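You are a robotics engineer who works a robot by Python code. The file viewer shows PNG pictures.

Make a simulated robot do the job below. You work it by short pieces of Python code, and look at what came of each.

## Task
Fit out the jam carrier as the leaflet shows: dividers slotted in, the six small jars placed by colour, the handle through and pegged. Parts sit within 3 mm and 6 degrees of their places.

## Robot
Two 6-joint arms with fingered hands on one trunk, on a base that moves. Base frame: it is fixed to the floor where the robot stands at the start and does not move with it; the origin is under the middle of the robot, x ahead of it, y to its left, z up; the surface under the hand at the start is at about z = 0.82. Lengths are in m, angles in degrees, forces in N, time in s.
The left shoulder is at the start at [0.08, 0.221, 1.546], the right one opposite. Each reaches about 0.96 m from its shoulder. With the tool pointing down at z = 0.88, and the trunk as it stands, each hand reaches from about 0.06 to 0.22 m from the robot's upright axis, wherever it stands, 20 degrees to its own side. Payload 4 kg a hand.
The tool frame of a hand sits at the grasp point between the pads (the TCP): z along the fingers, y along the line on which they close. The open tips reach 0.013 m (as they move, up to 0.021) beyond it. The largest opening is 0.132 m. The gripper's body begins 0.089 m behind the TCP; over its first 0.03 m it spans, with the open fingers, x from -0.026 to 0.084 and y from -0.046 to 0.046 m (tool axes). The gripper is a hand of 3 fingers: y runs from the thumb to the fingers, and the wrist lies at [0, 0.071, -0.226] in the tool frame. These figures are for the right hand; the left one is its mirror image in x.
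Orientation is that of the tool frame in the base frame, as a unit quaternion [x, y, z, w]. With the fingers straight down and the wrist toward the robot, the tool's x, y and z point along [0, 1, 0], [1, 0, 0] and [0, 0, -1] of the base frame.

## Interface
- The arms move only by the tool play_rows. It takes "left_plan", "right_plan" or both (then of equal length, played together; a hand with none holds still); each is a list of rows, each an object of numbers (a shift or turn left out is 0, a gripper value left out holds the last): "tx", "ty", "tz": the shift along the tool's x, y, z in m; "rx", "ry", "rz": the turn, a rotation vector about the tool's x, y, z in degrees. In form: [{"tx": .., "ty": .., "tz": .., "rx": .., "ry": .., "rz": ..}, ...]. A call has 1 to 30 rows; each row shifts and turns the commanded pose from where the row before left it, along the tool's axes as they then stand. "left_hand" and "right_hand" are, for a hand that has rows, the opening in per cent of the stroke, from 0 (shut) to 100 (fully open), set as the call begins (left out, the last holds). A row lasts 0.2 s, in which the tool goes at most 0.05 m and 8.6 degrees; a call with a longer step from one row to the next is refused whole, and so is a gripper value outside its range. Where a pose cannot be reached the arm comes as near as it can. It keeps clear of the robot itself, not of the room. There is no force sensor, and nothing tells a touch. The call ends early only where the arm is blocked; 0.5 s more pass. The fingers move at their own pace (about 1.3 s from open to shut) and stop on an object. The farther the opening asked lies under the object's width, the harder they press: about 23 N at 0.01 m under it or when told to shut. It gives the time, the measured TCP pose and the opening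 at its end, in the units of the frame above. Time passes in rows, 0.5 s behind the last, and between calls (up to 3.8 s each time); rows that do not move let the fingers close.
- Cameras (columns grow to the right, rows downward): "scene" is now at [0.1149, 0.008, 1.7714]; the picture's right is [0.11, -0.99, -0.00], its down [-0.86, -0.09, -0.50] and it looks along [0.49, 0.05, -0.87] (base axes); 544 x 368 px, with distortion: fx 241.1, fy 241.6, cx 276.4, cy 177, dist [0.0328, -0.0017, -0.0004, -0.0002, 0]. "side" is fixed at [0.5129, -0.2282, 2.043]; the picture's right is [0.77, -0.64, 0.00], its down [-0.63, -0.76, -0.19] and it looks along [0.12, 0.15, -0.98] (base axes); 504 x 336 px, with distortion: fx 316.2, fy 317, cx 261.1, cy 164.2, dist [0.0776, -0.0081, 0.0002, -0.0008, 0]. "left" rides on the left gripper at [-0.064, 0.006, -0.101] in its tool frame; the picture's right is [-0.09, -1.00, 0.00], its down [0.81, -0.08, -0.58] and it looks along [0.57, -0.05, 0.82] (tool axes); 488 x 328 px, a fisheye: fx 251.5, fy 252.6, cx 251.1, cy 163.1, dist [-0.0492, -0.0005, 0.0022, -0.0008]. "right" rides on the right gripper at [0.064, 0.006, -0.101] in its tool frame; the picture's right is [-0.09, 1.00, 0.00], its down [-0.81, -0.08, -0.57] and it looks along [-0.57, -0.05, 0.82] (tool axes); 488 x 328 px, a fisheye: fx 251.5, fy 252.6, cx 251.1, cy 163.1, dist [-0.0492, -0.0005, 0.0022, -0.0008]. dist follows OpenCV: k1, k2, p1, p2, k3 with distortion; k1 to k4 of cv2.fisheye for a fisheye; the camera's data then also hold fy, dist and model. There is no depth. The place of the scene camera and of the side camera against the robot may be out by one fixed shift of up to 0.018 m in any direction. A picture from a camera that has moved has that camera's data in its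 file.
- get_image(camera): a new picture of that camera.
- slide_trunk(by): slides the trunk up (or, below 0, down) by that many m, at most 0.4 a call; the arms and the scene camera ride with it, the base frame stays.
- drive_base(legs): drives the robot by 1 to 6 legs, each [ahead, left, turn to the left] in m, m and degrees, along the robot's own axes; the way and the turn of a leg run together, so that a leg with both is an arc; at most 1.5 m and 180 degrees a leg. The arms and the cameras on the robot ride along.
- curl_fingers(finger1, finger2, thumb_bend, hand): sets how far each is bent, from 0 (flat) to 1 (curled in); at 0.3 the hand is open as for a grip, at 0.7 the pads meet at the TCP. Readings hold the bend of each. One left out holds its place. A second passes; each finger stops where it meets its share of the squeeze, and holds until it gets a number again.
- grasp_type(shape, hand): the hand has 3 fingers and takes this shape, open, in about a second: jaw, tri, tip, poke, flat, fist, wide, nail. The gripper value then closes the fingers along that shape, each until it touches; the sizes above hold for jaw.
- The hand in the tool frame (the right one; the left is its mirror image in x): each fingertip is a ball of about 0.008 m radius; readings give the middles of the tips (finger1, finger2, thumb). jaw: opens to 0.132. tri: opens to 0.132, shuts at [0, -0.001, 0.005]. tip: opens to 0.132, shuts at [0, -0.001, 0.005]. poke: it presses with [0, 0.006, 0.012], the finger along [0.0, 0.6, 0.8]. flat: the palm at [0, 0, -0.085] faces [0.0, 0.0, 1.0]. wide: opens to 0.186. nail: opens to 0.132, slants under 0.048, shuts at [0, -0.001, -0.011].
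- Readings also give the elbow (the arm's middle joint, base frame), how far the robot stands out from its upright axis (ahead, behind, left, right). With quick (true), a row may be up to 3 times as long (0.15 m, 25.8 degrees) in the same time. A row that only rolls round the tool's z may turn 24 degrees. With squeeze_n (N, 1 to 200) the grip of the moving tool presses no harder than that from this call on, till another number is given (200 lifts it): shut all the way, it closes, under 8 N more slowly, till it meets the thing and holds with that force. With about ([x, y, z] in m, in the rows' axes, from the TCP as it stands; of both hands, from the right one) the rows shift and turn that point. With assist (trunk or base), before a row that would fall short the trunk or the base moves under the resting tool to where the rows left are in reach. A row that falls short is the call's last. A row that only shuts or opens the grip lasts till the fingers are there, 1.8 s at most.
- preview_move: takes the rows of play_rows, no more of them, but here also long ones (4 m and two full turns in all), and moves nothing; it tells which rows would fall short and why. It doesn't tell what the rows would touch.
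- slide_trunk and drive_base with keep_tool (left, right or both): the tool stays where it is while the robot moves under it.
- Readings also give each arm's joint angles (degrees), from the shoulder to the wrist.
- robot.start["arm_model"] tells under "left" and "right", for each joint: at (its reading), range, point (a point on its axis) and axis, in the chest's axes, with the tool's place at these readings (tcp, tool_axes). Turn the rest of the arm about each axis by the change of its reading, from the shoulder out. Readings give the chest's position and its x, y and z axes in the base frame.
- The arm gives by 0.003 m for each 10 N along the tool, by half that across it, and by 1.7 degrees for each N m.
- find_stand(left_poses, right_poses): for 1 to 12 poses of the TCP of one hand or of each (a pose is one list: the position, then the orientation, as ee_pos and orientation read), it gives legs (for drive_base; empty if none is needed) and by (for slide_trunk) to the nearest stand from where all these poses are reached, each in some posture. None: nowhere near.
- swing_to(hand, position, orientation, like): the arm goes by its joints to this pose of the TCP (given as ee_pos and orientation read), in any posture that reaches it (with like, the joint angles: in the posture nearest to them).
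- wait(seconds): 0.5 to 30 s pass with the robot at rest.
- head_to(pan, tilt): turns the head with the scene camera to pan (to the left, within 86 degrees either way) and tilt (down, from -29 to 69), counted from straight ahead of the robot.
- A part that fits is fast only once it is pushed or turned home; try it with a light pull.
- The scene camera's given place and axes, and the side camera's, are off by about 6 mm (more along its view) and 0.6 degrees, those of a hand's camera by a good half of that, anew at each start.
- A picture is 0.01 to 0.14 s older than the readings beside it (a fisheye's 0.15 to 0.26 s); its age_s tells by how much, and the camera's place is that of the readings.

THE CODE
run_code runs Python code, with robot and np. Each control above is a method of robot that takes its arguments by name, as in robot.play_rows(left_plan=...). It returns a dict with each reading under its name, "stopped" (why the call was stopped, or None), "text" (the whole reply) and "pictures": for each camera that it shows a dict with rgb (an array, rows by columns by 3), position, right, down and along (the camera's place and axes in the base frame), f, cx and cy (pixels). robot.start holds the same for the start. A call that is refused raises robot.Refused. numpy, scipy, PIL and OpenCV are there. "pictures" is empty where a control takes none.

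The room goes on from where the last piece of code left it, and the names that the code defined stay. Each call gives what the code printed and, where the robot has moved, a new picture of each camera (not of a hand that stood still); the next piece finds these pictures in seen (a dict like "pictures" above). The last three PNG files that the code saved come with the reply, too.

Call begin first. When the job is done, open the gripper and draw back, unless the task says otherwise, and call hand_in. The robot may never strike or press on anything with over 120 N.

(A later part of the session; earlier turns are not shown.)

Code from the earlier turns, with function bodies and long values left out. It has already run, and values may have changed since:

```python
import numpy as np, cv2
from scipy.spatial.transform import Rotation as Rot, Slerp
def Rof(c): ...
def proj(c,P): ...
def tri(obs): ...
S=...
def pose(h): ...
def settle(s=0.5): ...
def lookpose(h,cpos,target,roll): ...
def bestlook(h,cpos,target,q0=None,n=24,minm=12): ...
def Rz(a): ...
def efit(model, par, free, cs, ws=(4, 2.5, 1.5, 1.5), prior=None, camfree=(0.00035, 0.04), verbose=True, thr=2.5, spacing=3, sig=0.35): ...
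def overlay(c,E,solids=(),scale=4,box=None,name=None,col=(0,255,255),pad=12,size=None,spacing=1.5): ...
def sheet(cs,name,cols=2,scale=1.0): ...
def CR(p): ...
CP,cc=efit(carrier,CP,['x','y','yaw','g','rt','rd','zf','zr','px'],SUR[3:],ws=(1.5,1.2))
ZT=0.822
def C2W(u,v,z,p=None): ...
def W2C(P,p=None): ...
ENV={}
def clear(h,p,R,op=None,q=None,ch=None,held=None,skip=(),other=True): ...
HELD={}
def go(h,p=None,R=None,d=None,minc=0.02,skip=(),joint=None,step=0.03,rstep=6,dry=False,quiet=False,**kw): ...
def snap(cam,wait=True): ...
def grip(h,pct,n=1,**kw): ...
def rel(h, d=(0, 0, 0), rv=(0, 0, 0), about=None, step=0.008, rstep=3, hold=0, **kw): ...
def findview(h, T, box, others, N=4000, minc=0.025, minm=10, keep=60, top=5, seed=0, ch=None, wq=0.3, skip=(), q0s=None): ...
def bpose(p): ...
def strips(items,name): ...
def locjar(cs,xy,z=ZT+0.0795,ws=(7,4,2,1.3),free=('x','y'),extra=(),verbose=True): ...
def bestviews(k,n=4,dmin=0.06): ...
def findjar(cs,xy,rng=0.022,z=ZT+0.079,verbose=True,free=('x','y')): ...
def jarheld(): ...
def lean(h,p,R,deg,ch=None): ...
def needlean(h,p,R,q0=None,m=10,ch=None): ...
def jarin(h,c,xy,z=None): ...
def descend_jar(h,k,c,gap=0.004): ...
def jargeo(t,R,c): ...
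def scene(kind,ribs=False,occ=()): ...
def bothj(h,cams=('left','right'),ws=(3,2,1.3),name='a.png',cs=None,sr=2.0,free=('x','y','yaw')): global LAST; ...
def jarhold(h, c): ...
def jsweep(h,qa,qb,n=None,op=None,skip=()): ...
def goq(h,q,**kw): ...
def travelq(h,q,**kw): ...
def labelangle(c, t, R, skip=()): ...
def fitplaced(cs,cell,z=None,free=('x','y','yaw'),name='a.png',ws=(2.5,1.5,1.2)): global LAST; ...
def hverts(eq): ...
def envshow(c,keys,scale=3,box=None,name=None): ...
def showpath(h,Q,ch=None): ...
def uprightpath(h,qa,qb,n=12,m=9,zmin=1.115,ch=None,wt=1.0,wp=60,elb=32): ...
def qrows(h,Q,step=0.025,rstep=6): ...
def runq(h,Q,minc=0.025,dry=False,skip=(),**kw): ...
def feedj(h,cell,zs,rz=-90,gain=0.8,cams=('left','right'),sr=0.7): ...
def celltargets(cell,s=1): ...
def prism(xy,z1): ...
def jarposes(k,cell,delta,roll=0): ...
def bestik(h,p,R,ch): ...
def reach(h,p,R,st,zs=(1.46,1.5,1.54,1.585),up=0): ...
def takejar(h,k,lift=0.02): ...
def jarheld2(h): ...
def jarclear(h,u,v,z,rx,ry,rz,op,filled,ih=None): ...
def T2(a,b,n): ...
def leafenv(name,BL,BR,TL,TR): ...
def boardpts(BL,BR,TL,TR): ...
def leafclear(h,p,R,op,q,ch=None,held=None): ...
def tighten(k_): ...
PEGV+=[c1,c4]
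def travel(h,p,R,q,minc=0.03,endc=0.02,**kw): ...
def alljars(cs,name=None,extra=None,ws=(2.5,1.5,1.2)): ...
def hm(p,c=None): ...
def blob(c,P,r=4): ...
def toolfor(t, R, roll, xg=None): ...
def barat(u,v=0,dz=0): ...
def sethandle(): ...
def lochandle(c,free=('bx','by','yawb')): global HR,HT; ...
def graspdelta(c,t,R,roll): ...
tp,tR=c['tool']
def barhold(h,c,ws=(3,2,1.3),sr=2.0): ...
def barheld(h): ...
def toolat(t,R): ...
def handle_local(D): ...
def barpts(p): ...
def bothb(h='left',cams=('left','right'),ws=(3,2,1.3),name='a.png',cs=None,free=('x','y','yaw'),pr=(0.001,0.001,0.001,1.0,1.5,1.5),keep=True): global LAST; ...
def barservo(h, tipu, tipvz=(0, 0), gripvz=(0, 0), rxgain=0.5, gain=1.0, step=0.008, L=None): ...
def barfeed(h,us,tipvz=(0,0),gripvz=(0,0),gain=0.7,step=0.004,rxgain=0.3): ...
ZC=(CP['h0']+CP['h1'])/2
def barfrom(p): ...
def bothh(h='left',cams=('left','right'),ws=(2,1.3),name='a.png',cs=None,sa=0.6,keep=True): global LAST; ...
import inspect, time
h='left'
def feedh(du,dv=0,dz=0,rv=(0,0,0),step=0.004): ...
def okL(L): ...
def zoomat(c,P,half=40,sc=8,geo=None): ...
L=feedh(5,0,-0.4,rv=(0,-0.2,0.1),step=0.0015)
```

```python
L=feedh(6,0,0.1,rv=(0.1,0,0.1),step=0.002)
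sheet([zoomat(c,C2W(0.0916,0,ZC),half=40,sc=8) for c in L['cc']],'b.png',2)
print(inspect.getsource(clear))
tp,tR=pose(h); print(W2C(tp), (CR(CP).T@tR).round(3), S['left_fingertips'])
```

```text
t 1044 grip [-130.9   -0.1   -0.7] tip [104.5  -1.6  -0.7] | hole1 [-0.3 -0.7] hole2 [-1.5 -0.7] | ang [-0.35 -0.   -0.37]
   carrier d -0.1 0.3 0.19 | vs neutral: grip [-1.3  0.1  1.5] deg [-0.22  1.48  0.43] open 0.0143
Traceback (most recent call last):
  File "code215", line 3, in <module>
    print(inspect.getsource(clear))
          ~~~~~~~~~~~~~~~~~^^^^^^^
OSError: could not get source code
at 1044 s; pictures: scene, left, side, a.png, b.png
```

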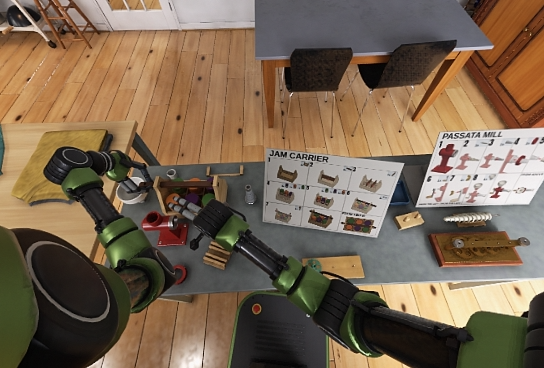

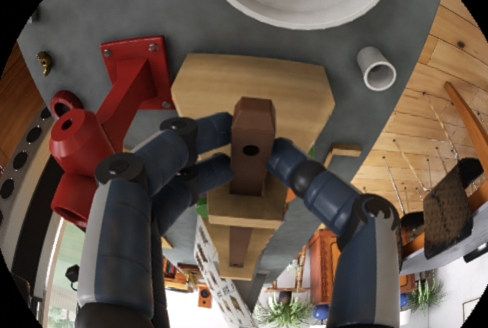

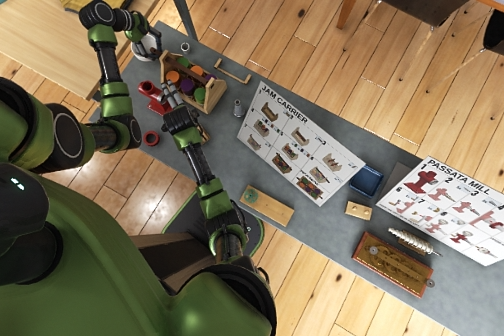

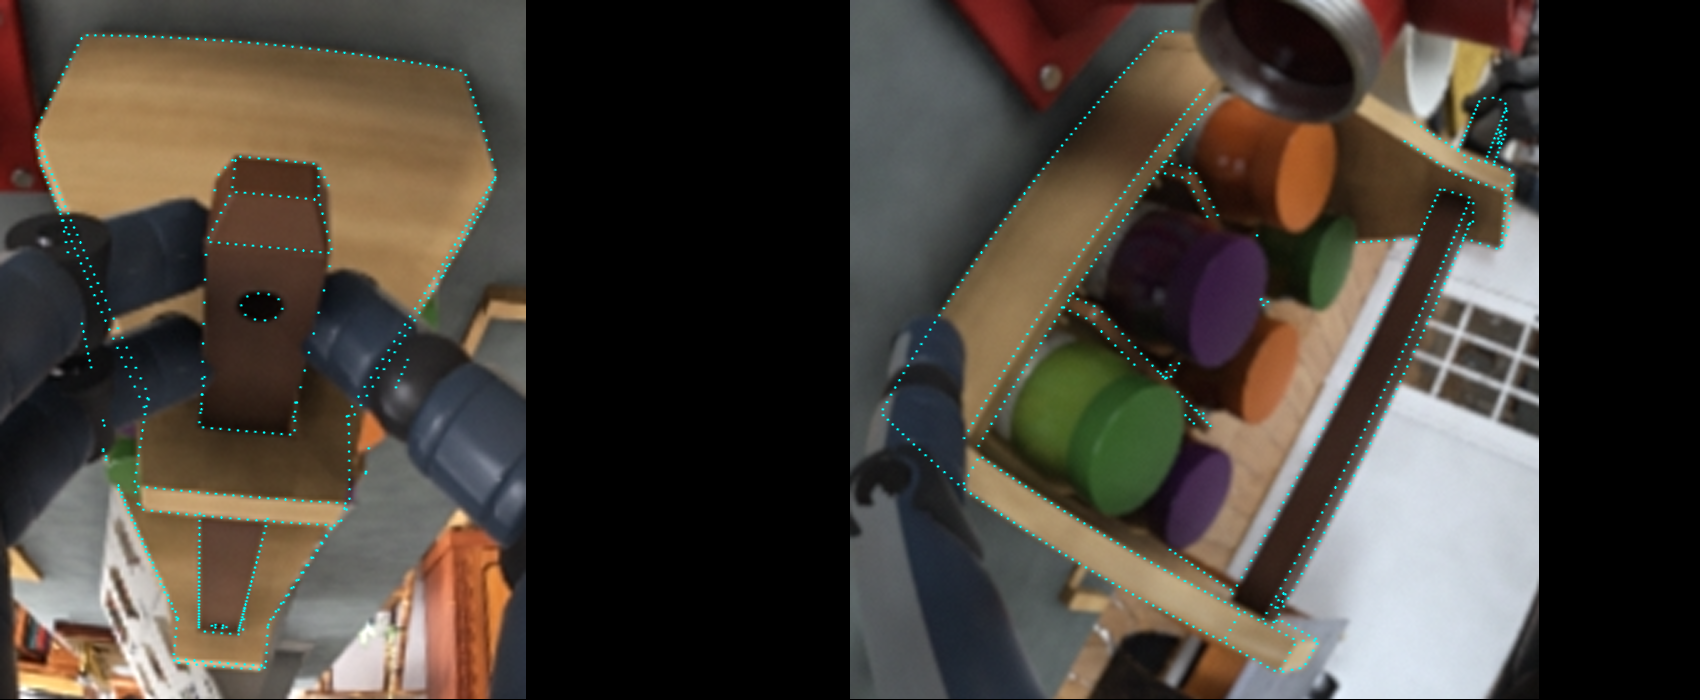

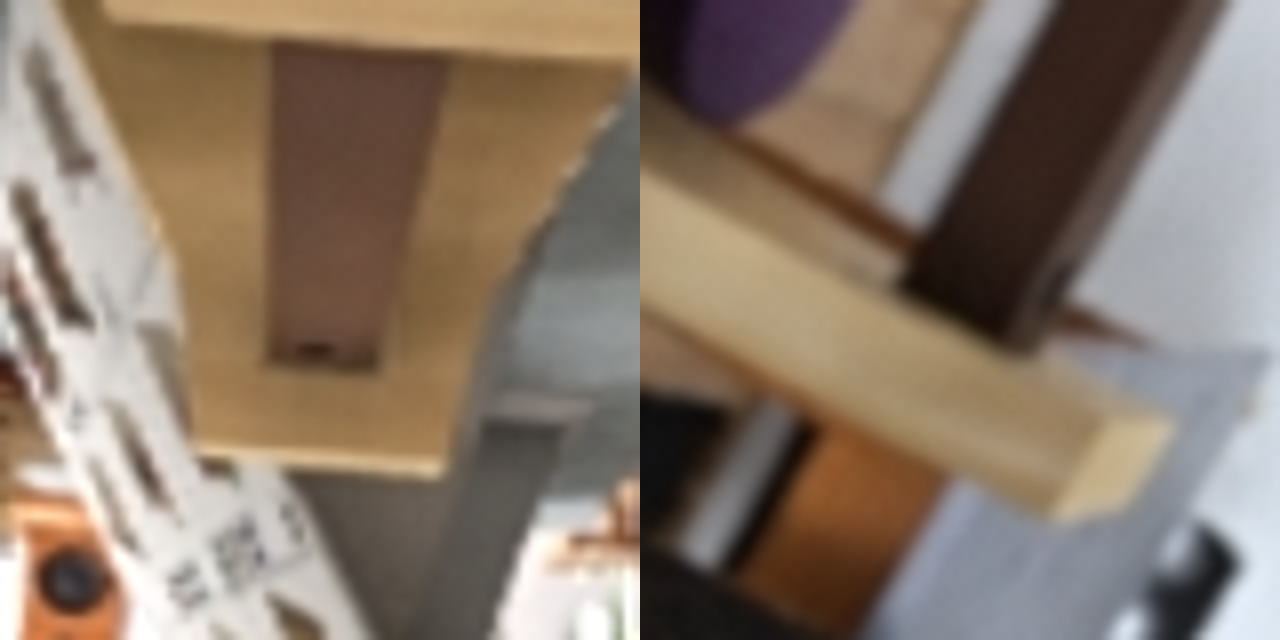

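```python
tp,tR=pose(h); print(W2C(tp).round(4), (CR(CP).T@tR).round(3), S['left_fingertips'])
BAR=dict(LAST['p'])
HELD.pop('left',None)
grip('left',30,5)
print(S['left_opening'],S['left_fingertips'])
rel(h,CR(CP)@np.array([-0.060,0,0]),step=0.012)
settle(); cs=[snap(k_,False) for k_ in ('left','right')]
def barfit(cs,p0=None,ws=(4,2,1.3),name='a.png',dbu=0,show=True):
    global BAR
    p=dict(p0 or BAR); p['bu']+=dbu; p.update(x=CP['x'],y=CP['y'],yaw=CP['yaw'],hv=0,hz=-0.0007,r_1=0,r_2=0,r_3=0)
    base=scene('handle',occ=[hverts(e) for e in ENV['mill'][:2]]); m=lambda p,c=None:base(barfrom(p)); F=['bu','hv','hz','r_1','r_2','r_3']
    p,cc=efit(m,p,['x','y','yaw']+F,cs,ws=ws,prior=dict(bu=(p['bu'],0.004),hv=(0,0.0004),hz=(-0.0007,0.0002),r_1=(0,0.4),r_2=(0,0.1),r_3=(0,0.2)),verbose=False,spacing=2.5); p=barfrom(p)
    B=barpts(p)
    print('t %.0f centre u %.1f'%(S['t'],B['o'][0]*1000),'hole1',B['h1'][1:].round(1),'hole2',B['h2'][1:].round(1),'roll %.2f'%p['r_1'],'| carrier d',round((p['x']-CP['x'])*1000,1),round((p['y']-CP['y'])*1000,1),'%.2f'%(p['yaw']-CP['yaw']))
    if name: sheet([overlay(c,*base(p),size=(850,700),spacing=3) for c in cc],name,2)
    BAR=p; return p,cc
p,cc=barfit(cs)
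```

```text
[-0.134  -0.0002  0.9692] [[ 0.945 -0.013  0.326]
 [-0.006 -1.    -0.021]
 [ 0.326  0.018 -0.945]] [[-0.0121, 0.0132, 0.0051], [0.0119, 0.0139, 0.0056], [-0.0006, -0.0141, 0.0037]]
0.0392 [[-0.0119, 0.0268, 0.0044], [0.0118, 0.0284, 0.0045], [-0.0001, -0.0287, 0.0036]]
t 1048 centre u -29.1 hole1 [-0.3 -1. ] hole2 [-0.9 -1.1] roll -0.28 | carrier d -0.0 0.4 0.19
at 1048 s; pictures: scene, left, side, a.png
```

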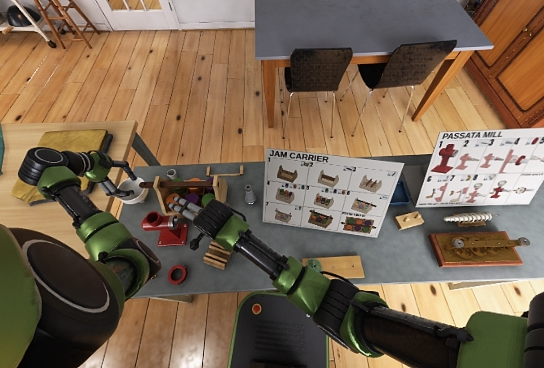

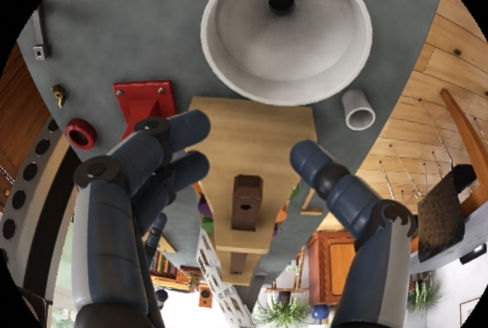

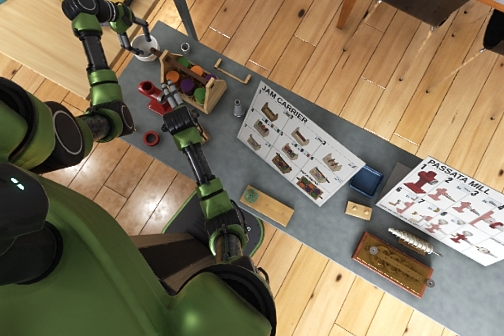

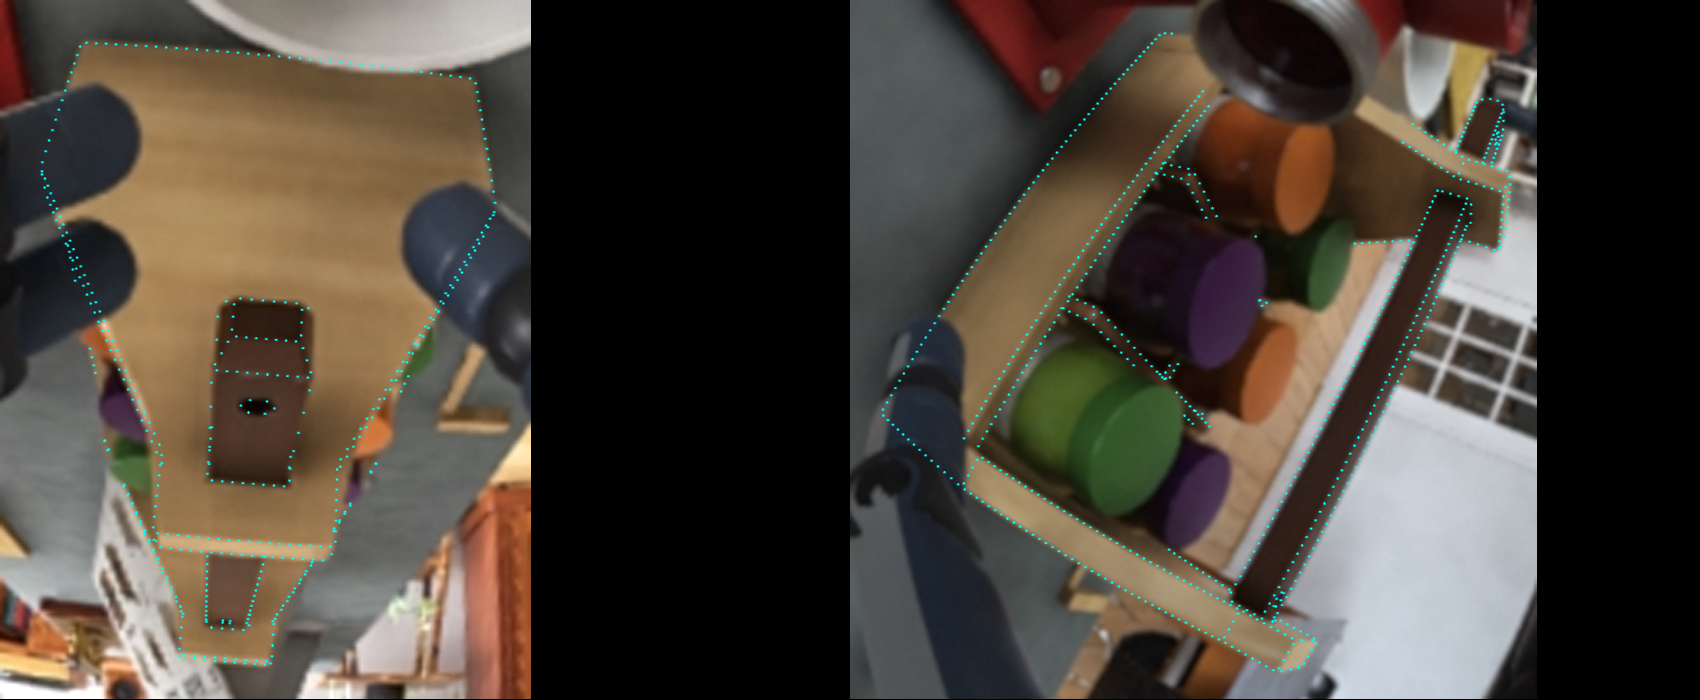

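```python
grip('left',0,7,squeeze_n=10)
ft=np.array(S['left_fingertips']); print(ft)
def ballC(cc=None):
    # ball of the leading finger in carrier frame; corrected by the fit of the hand's own camera if given
    tp,tR=pose(h); ft=np.array(S['left_fingertips']); b=ft[np.argmax(ft[:,0])]
    return W2C(tp+tR@b)
b=ballC(); print(b)
tgt=np.array([-0.0291-0.1334-0.008-0.005,-0.0003,ZC-0.001])
rel(h,CR(CP)@(tgt-b),step=0.004)
settle(); cs=[snap(k_,False) for k_ in ('left','right')]
p,cc=barfit(cs)
def ballvis(cs,cc,p):
    ch=[c for c in cs if c['cam']==h][0]; cf=[c for c in cc if c['cam']==h][0]; tp,tR=ch['tool']
    dR=Rof(cf)@Rof(ch).T; tR2=dR@tR; tp2=np.array(cf['position'])+dR@(tp-ch['position'])
    ft=np.array(S['left_fingertips']); b=ft[np.argmax(ft[:,0])]
    return W2C(tp2+tR2@b,p)
print(ballC(),ballvis(cs,cc,p)-[0,0,ZC])
```

```text
[[-0.0115  0.0047  0.004 ]
 [ 0.0118  0.0035  0.0048]
 [ 0.0001 -0.0029  0.0037]]
[-0.1793 -0.0052  0.9704]
t 1052 centre u -29.6 hole1 [-0.2 -0.9] hole2 [-0.8 -1. ] roll -0.24 | carrier d 0.4 0.3 0.10
[-0.1774  0.0007  0.9658] [-0.176   0.0003 -0.0008]
at 1052 s; pictures: scene, left, side, a.png
```

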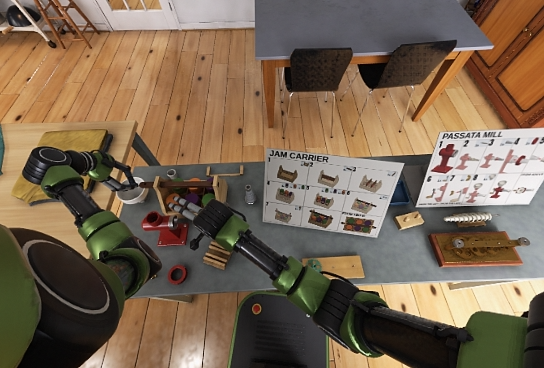

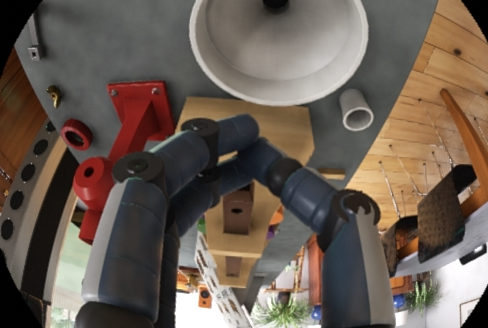

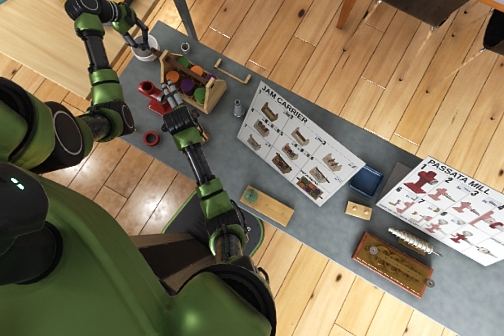

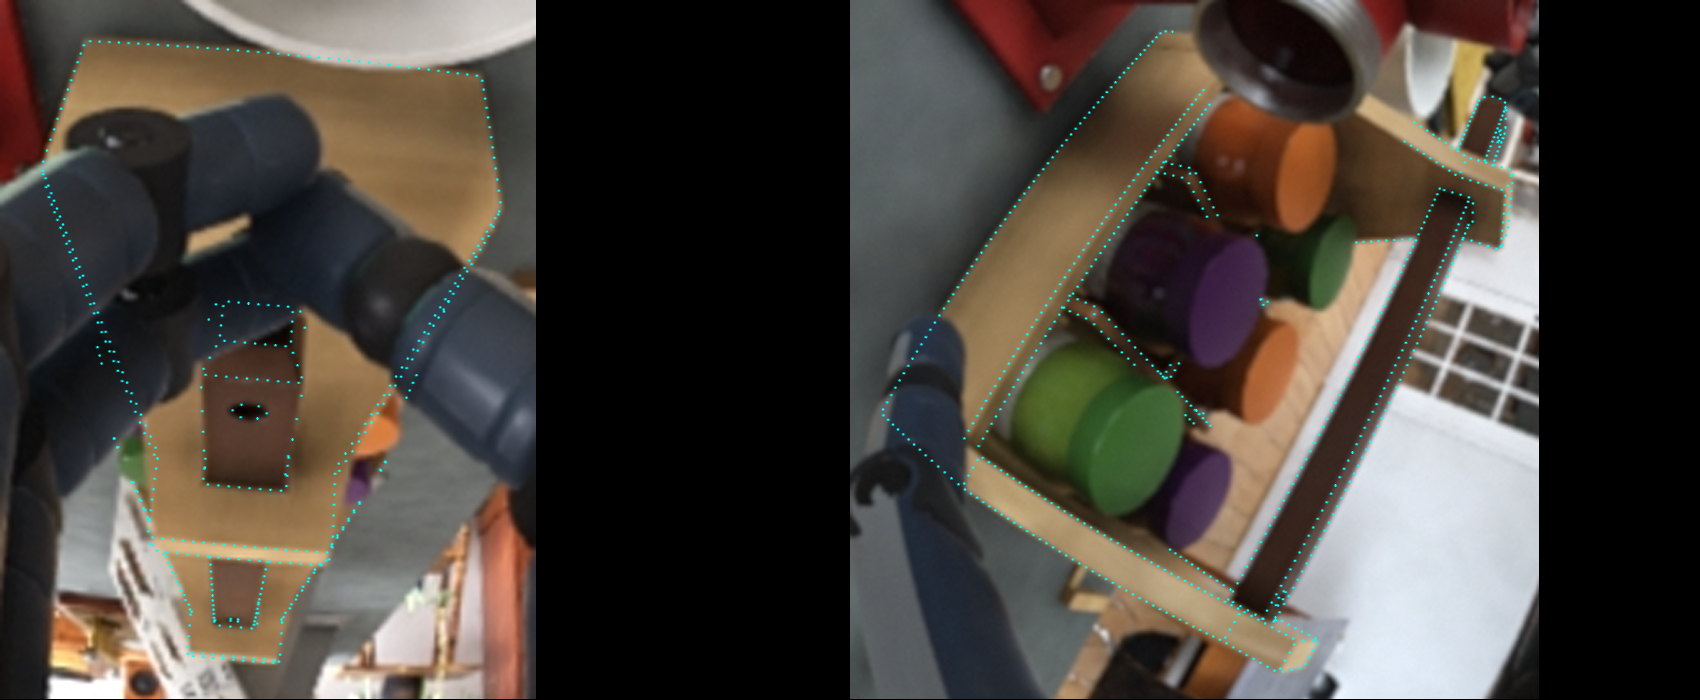

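```python
def pushbar(du,exp):
    rel(h,CR(CP)@np.array([du/1000,0,0]),step=0.002)
    settle(); cs=[snap(k_,False) for k_ in ('left','right')]
    p,cc=barfit(cs,dbu=exp/1000)
    b=ballvis(cs,cc,p)-[0,0,ZC]; print('ball',(b*1000).round(1),'gap to end %.1f'%((barpts(p)['o'][0]-0.1334-b[0]-0.008)*1000))
    return cs,p,cc
cs,p,cc=pushbar(17,12)
```

```text
t 1055 centre u -18.8 hole1 [-0.2 -1. ] hole2 [-0.5 -1. ] roll -0.27 | carrier d 0.2 0.1 0.11
ball [-158.7   -0.6   -1.2] gap to end -1.5
at 1055 s; pictures: scene, left, side, a.png
```

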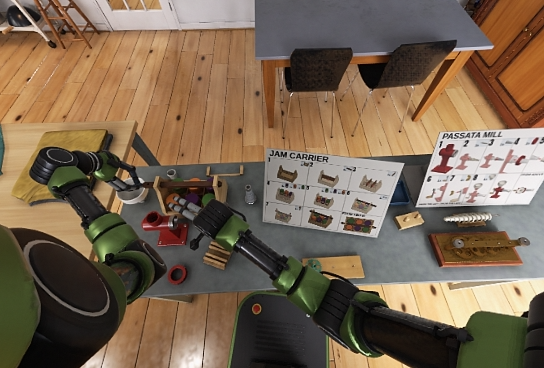

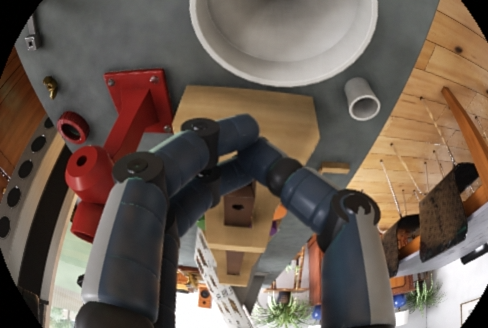

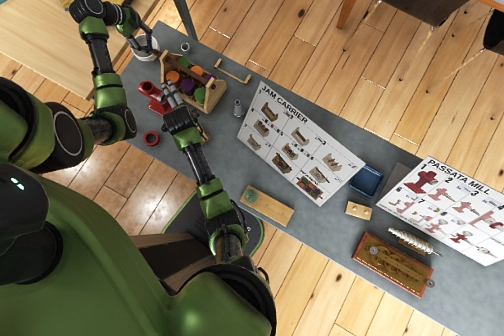

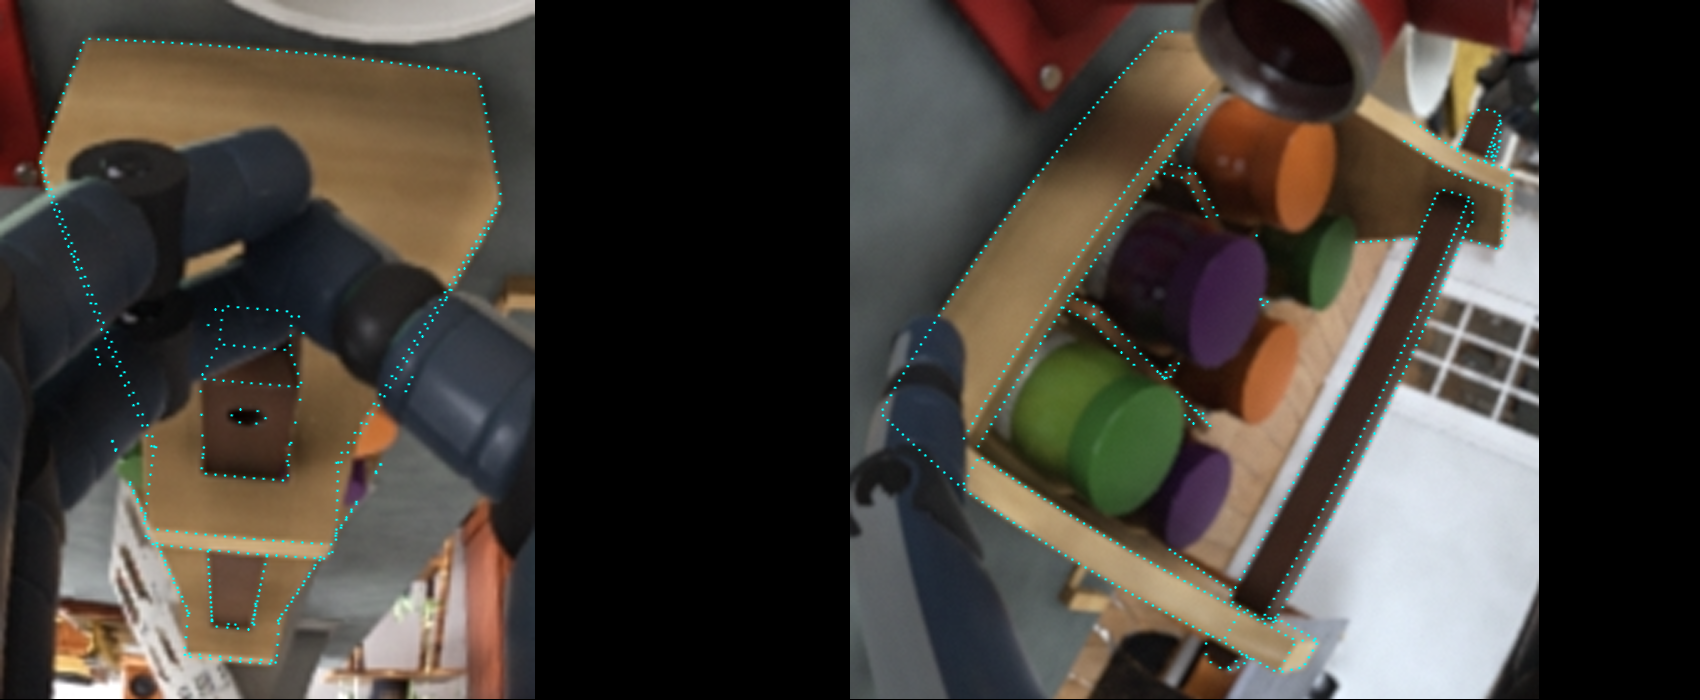

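```python
cs,p,cc=pushbar(15,15)
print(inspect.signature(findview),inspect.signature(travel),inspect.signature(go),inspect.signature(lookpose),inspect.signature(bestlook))
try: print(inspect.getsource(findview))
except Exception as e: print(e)
```

```text
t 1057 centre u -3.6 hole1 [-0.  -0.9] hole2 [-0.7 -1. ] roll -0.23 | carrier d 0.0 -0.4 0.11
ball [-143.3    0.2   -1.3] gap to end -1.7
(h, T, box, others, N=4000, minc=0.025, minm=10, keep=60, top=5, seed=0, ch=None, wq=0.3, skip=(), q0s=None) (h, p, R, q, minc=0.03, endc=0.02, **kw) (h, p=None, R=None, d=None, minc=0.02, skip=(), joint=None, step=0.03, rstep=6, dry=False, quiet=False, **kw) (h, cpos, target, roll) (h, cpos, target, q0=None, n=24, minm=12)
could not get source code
at 1057 s; pictures: scene, left, side, a.png
```

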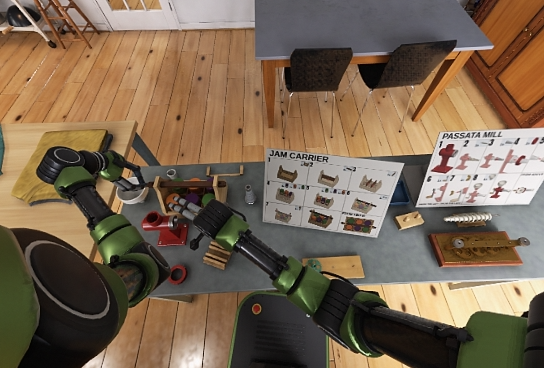

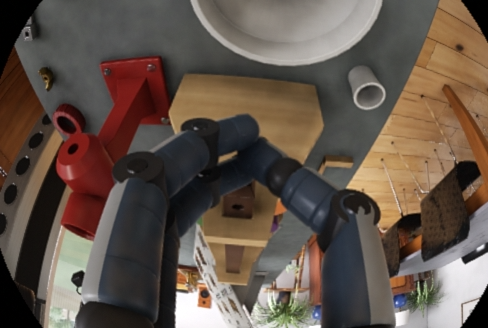

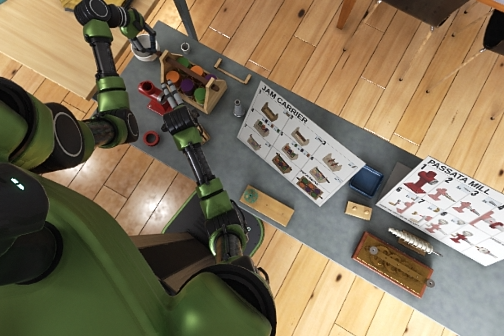

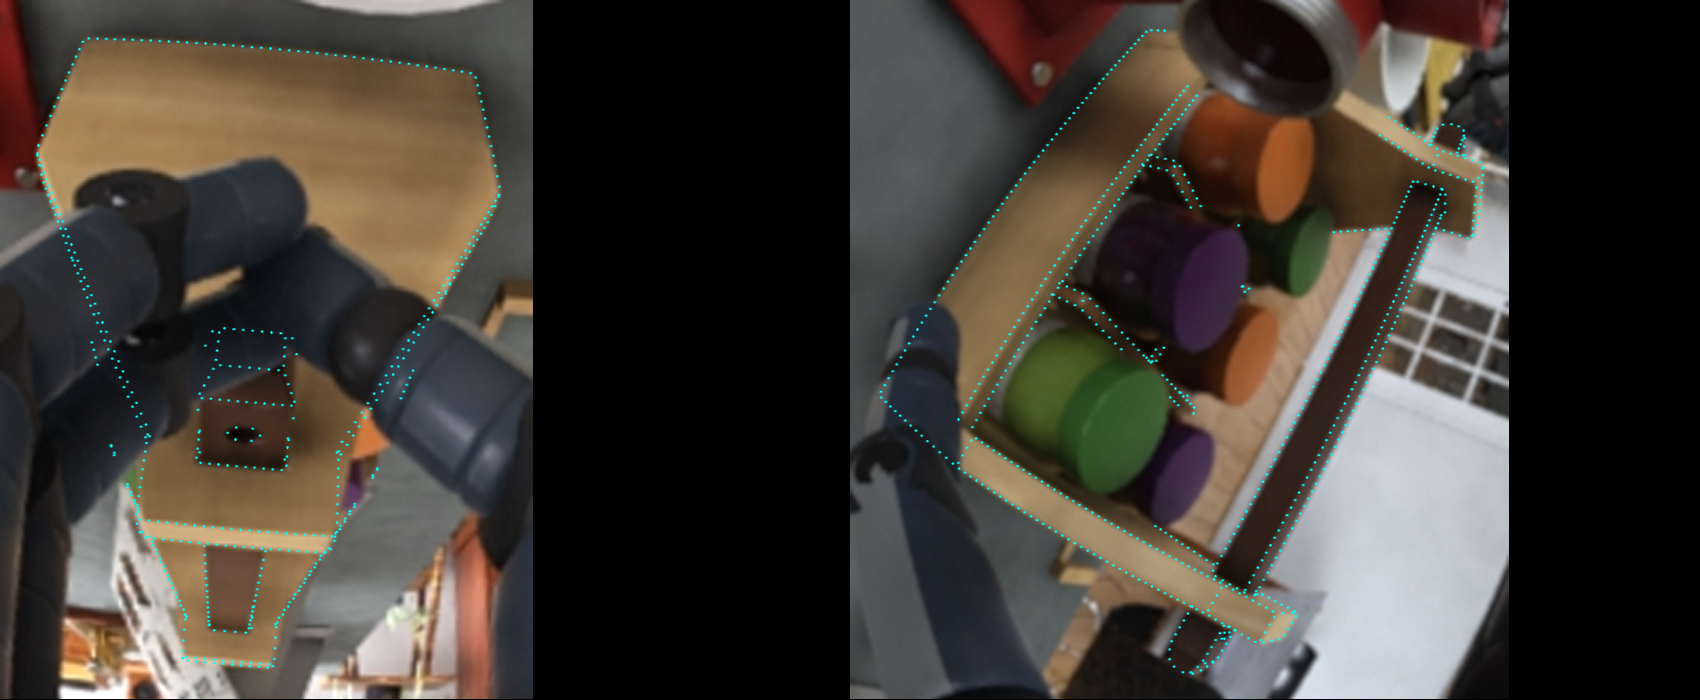

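```python
cs,p,cc=pushbar(3.3,3.3)
rel(h,CR(CP)@np.array([-0.02,0,0.0]),step=0.005)
grip('left',50,6)
settle(); cs=[snap(k_,False) for k_ in ('left','right')]
p,cc=barfit(cs)
```

```text
t 1058 centre u -0.8 hole1 [-0.1 -0.9] hole2 [-0.6 -1. ] roll -0.26 | carrier d 0.2 0.3 0.23
ball [-140.5    0.5   -1.3] gap to end -1.7
t 1062 centre u -0.0 hole1 [-0.2 -0.9] hole2 [-0.9 -1. ] roll -0.17 | carrier d -0.3 0.1 0.16
at 1063 s; pictures: scene, left, side, a.png
```

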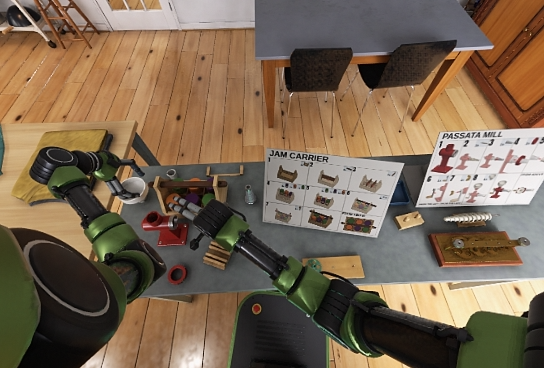

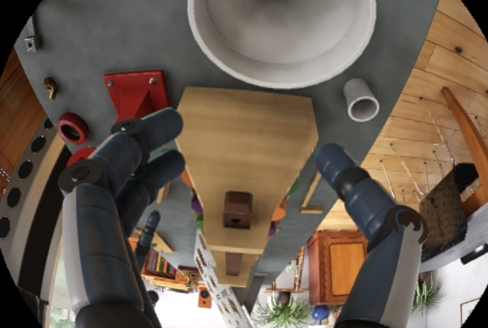

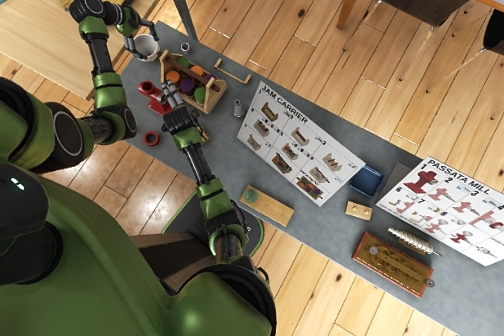

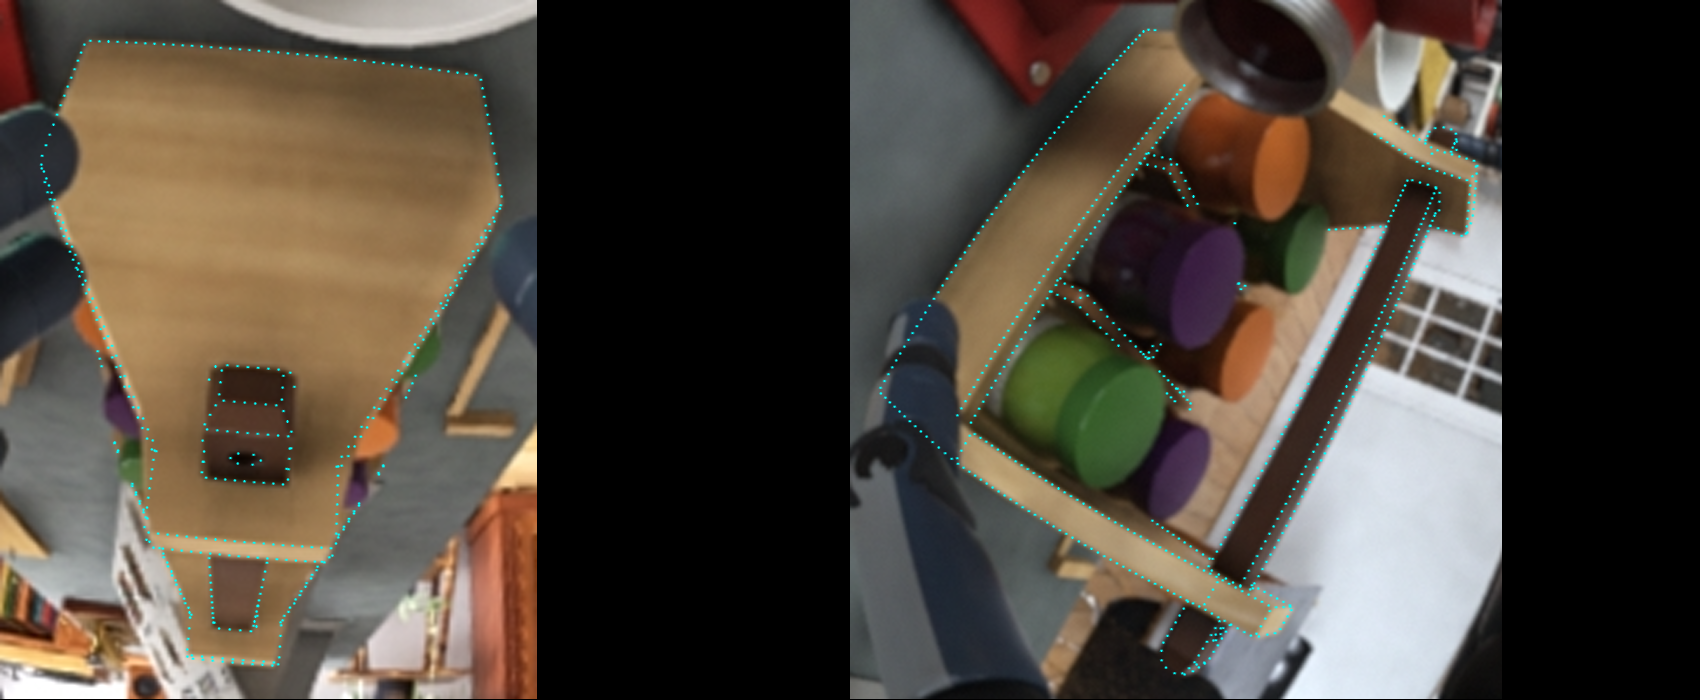

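```python
print(list(ENV.keys()))
print(len(PEGV),[ (c['cam'],np.round(c['position'],3)) for c in PEGV])
ims=[]
for c in PEGV[:8]:
    try: ims.append(np.array(zoomat(c,np.array([0.827,-0.412,0.86]),half=40,sc=6)))
    except Exception as e: print(e)
sheet(ims,'b.png',4)
```

```text
['carrier', 'table', 'mill', 'bowl', 'cone', 'spout', 'ring', 'leaflet', 'leaflet2', 'rack', 'in0', 'in1', 'in2', 'jin0', 'jin1', 'jin2', 'gearbox', 'screw', 'tray', 'pegblock', 'gearboard', 'jin3', 'jin4', 'jin5', 'rest']
12 [('right', array([ 0.524, -0.331,  1.074])), ('right', array([ 0.598, -0.584,  1.092])), ('right', array([ 0.657, -0.166,  1.088])), ('right', array([ 0.615, -0.411,  1.047])), ('right', array([ 0.615, -0.412,  1.003])), ('right', array([ 0.714, -0.392,  1.062])), ('right', array([ 0.796, -0.362,  1.303])), ('right', array([ 0.933, -0.17 ,  1.303])), ('right', array([ 0.713, -0.402,  1.015])), ('right', array([ 0.661, -0.236,  1.079])), ('right', array([ 0.617, -0.344,  1.047])), ('right', array([ 0.62 , -0.345,  1.009]))]
at 1063 s; pictures: b.png
```

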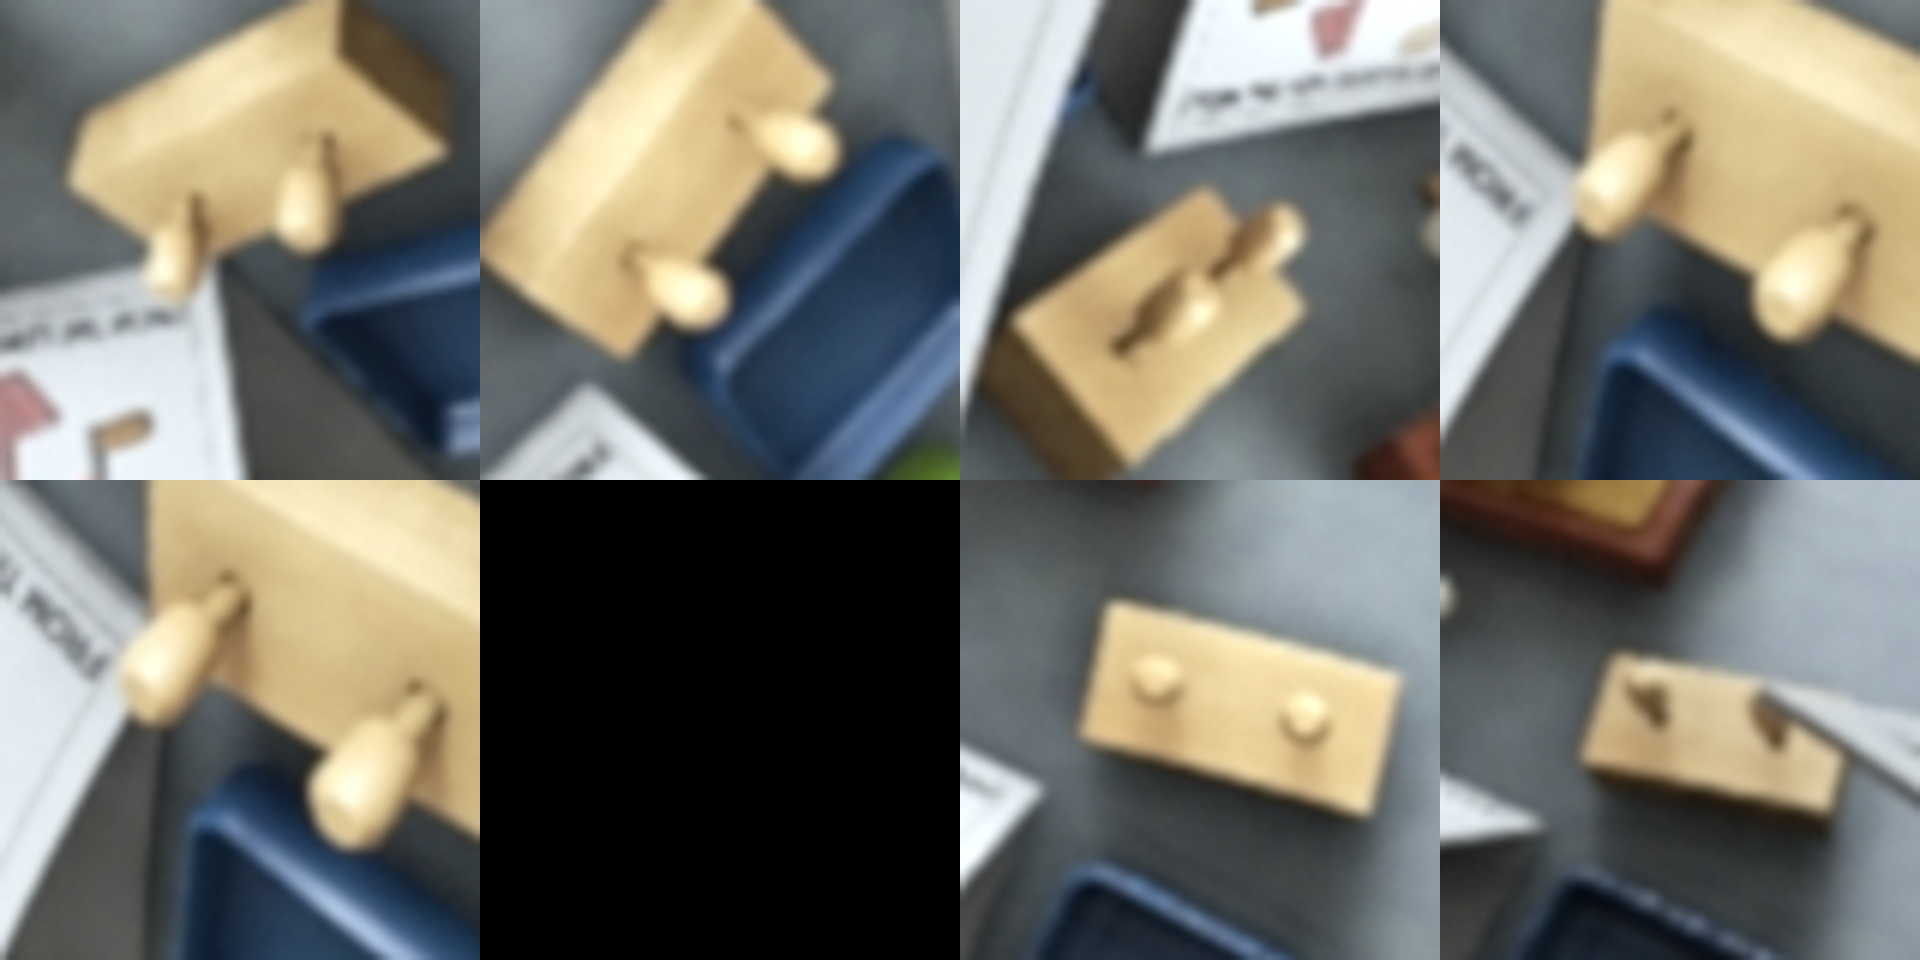

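```python
ok=[];no=[]
import types
for k,v in list(globals().items()):
    if isinstance(v,types.FunctionType):
        try: inspect.getsource(v); ok.append(k)
        except Exception: no.append(k)
print('OK',ok); print('NO',no)
```

```text
OK ['least_squares', 'u3', 'fmask', 'matchplane', 'ba', 'C', 'map_coordinates', 'gaussian_filter', 'rackm', 'chat', 'hview', 'hview2', 'setcarrier', 'linprog', 'verts', 'drive_to', 'odd', 'trunk_to', 'divspheres', 'viewsearch', 'servo', 'rackfit', 'toward', 'low', 'feed', 'zoom', 'adopt', 'drivecheck', 'drive', 'fitc', 'sd_cyl', 'cellclear', 'scan', 'bestviews', 'jarheld', 'jarposes', 'lean', 'needlean', 'jarin', 'descend_jar', 'travel', 'feedj', 'fitplaced', 'hverts', 'envshow', 'uprightpath', 'showpath', 'qrows', 'runq', 'celltargets', 'prism', 'bestik', 'reach', 'takejar', 'jarheld2', 'jarclear', 'T2', 'leafenv', 'boardpts', 'leafclear', 'tighten', 'alljars', 'handle_local', 'hm', 'blob', 'toolfor', 'barat', 'sethandle', 'lochandle', 'graspdelta', 'barhold', 'barheld', 'toolat', 'barpts', 'bothb', 'barservo', 'barfeed', 'barfrom', 'bothh', 'feedh', 'okL', 'zoomat', 'barfit', 'ballC', 'ballvis', 'pushbar']
NO ['save', 'Kof', 'Rof', 'ray', 'proj', 'onz', 'onplane', 'tri', 'rect', 'top', 'upd', 'pose', 'chest', '_ortho', '_rod', 'fk', 'ik', 'ikall', 'margin', 'Rd', 'rows_between', 'brief', 'play', 'checkpath', 'move', 'pic', 'rows_poses', 'jpath', 'jmove', 'lookposes', 'settle', 'snap', 'lookpose', 'withpose', 'gn', 'calib', 'camat', 'bestlook', 'lowest', 'sheet', 'boxv', 'boxe', 'Rz', 'hidden', 'samples', 'measure', 'efit', 'overlay', 'xf', 'carrier_local', 'CR', 'carrier', 'carrier0', 'div_local', 'objR', 'divm', 'm', 'grip', 'shape', 'circ', 'cylv', 'jarm', 'hull', 'obox', 'C2W', 'W2C', 'setenv', 'handspheres', 'armspheres', 'allspheres',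 'clear', 'worst', 'sweep', 'line', 'test', 'go', 'goq', 'handmask', 'showmask', 'rel', 'intool', 'sphidden', 'envhidden', 'findview', 'bpose', 'bset', 'partgeo', 'scene', 'inhand', 'report', 'both', 'score', 'multi', 'unwrap', 'strips', 'locjar', 'findjar', 'jargeo', '_scene0', 'bothj', 'jarhold', 'jsweep', 'travelq', 'labelangle', '_travel0']
at 1063 s; pictures: none, as the robot has not moved
```

```python
HT,HR=bpose(BAR); HT=C2W(*W2C(HT,BAR)); HR=CR(CP)@CR(BAR).T@HR; sethandle()
print(ZT, hverts(ENV['pegblock'][0]).round(3))
P0=np.array([0.827,-0.412,0.86])
def crop(c,P,half=40,sc=6):
    px=proj(c,np.array([P]))[0]; x0,y0=int(px[0])-half,int(px[1])-half
    return x0,y0
def frompix(i,x,y,half=40,sc=6):
    x0,y0=crop(PEGV[i],P0); return (PEGV[i],(x0+x/sc-0.5,y0+y/sc-0.5))
# corners picked in the sheet
print(tri([frompix(6,1110-960,602-480),frompix(7,1615-1440,655-480)]))
print(tri([frompix(0,445,150),frompix(1,832-480,80)]))
print(tri([frompix(0,340,50),frompix(2,1128-960,467)]))
print(tri([frompix(0,72,185),frompix(1,480-480,240),frompix(2,1305-960,305)]))
print(tri([frompix(0,310,228),frompix(1,815-480,150),frompix(3,1780-1440,300),frompix(4,345,805-480)]))
print(tri([frompix(0,170,280),frompix(1,705-480,300),frompix(3,1600-1440,205),frompix(4,150,690-480)]))
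print(tri([frompix(0,322,143),frompix(1,738-480,122),frompix(3,1855-1440,220),frompix(4,425,700-480)]))
print(tri([frompix(0,192,207),frompix(1,632-480,258),frompix(3,1675-1440,128),frompix(4,235,590-480)]))
```

```text
0.822 [[ 0.785 -0.39   0.822]
 [ 0.825 -0.36   0.822]
 [ 0.785 -0.39   0.885]
 [ 0.825 -0.36   0.885]
 [ 0.84  -0.466  0.822]
 [ 0.876 -0.44   0.822]
 [ 0.84  -0.466  0.885]
 [ 0.876 -0.44   0.885]]
(array([ 0.8212, -0.4612,  0.8436]), [0.16614351463496627, 0.13863014197220352])
(array([ 0.8083, -0.3616,  0.8457]), [0.29972606283941017, 0.27934889910916])
(array([ 0.774 , -0.3832,  0.8428]), [0.1560465024231809, 0.1551330000892675])
(array([ 0.8196, -0.4612,  0.8396]), [3.1767892011634666, 7.614904180294542, 3.487510466229517])
(array([ 0.803 , -0.3921,  0.8714]), [0.5314796301167145, 0.4049915654435602, 0.9082404967523819, 0.6166258320509415])
(array([ 0.826 , -0.4286,  0.8717]), [0.7824046237770947, 0.4866919714696384, 0.38053005187394834, 0.6696293320714897])
(array([ 0.8061, -0.392 ,  0.8428]), [0.3898655007063172, 0.9709580731610535, 1.2389998933049828, 0.7327073782231652])
(array([ 0.8285, -0.4292,  0.8442]), [0.9951142719598197, 0.3840702168415586, 0.9605071388416687, 1.0718708307265261])
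at 1063 s; pictures: none, as the robot has not moved
```

```python
PEG=dict(hl=0.025,sl=0.026,rs=0.003,r0=0.004,r1=0.0062,r2=0.007,r3=0.0065,r4=0.0045)
PF=np.array([0,0.3,0.65,0.88,1.0])
def pegprof(D):   # origin: underside of the head, z up
    return [(-D['sl'],D['rs']*D.get('tp',0.6)),(-D['sl']+D.get('tl',0.002),D['rs']),(0,D['rs'])],[(f*D['hl'],D['r%d'%i]) for i,f in enumerate(D.get('pf',PF))]
def lathe(prof,t,R,c,n=20,rings=()):
    prof=np.array(prof); ang=np.arange(n)*2*np.pi/n
    V=np.vstack([np.c_[r*np.cos(ang),r*np.sin(ang),np.full(n,z)] for z,r in prof])*[0.97,0.97,1]@R.T+t; E=[]
    if c is not None:
        o=R.T@(np.array(c['position'])-t); d=np.hypot(o[0],o[1]); a0=np.arctan2(o[1],o[0]); az=[]
        for (z0,r0),(z1,r1) in zip(prof[:-1],prof[1:]):
            k=(r1-r0)/(z1-z0+1e-9); cs_=(r0+k*(o[2]-z0))/d
            az.append(np.arccos(np.clip(cs_,-1,1)))
            for s in(-1,1):
                a=a0+s*az[-1]; e=np.array([np.cos(a),np.sin(a),0])
                E.append((t+R@(e*r0+[0,0,z0]),t+R@(e*r1+[0,0,z1])))
        # arcs that close the outline at the two ends and between the cones
        ends=[np.pi if o[2]<prof[0,0] else 0]+az+[np.pi if o[2]>prof[-1,0] else 0]
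        for (z,r),a1,a2,i in zip(prof,ends[:-1],ends[1:],range(99)):
            if i in rings:
                for s in(-1,1):
                    aa=a0+s*np.linspace(a1,a2,3); P=np.c_[r*np.cos(aa),r*np.sin(aa),np.full(3,z)]@R.T+t
                    E+=list(zip(P[:-1],P[1:]))
    return E,[V]
def pegm(D,t,R,c,shank=True):
    a,b=pegprof(D); E1,S1=lathe(a,t,R,c,rings=(0,)); E2,S2=lathe(b,t,R,c,rings=(0,len(b)-2,len(b)-1))
    return (E1+E2,S1+S2) if shank else (E2,S2)
BK=dict(kx=0.8148,ky=-0.4112,kyaw=-58.8,kl=0.0455,kw=0.0203,kz=0.844,Ax=0.8061,Ay=-0.392,Bx=0.8285,By=-0.4292,Az=0.852,Bz=0.852,Atx=0,Aty=0,Btx=0,Bty=0)
INBLOCK=['A','B']
def pegpose(p,n):
    R=Rot.from_rotvec([p[n+'tx'],p[n+'ty'],0]).as_matrix(); o=np.array([p[n+'x'],p[n+'y'],p[n+'z']]); return o,R
def blockm(p,c=None):
    R=Rz(p['kyaw']); t=np.array([p['kx'],p['ky'],0]); l,w_,z=p['kl'],p['kw'],p['kz']
    P=np.array([[-l,-w_,z],[l,-w_,z],[l,w_,z],[-l,w_,z]])@R.T+t; Q=P.copy(); Q[:,2]=ZT
    E=[(P[i],P[(i+1)%4]) for i in range(4)]+[(P[i],Q[i]+[0,0,0.003]) for i in range(4)]; So=[np.vstack([P,Q])]
    for n in INBLOCK:
        e,s=pegm(p,*pegpose(p,n),c); E+=e; So+=s
    return E,So
pv=[PEGV[i] for i in (0,1,2,3,4,6,10,11)]
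p=dict(BK,**PEG)
p,cc=efit(blockm,p,['kx','ky','kyaw','kl','kw','kz','Ax','Ay','Bx','By','Az','Bz','hl','r1','r2','r3'],pv,ws=(3,2,1.3),camfree=(0.001,0.1),spacing=2)
print({k:round(v,4) for k,v in p.items()})
sheet([overlay(c,*blockm(p,c),size=(480,480),spacing=2) for c in cc],'b.png',4)
```

```text
n 696 med px 0.13 kx=0.8172(0.0008) ky=-0.4100(0.0004) kyaw=-57.4267(0.1529) kl=0.0453(0.0002) kw=0.0216(0.0001) kz=0.8440(0.0008) Ax=0.8066(0.0012) Ay=-0.3922(0.0006) Bx=0.8317(0.0011) By=-0.4307(0.0006) Az=0.8432(0.0052) Bz=0.8429(0.0054) hl=0.0207(0.0051) r1=0.0071(0.0085) r2=0.0058(0.0018) r3=0.0080(0.0010)
{'kx': 0.8172, 'ky': -0.41, 'kyaw': -57.4267, 'kl': 0.0453, 'kw': 0.0216, 'kz': 0.844, 'Ax': 0.8066, 'Ay': -0.3922, 'Bx': 0.8317, 'By': -0.4307, 'Az': 0.8432, 'Bz': 0.8429, 'Atx': 0, 'Aty': 0, 'Btx': 0, 'Bty': 0, 'hl': 0.0207, 'sl': 0.026, 'rs': 0.003, 'r0': 0.004, 'r1': 0.0071, 'r2': 0.0058, 'r3': 0.008, 'r4': 0.0045}
at 1063 s; pictures: b.png
```

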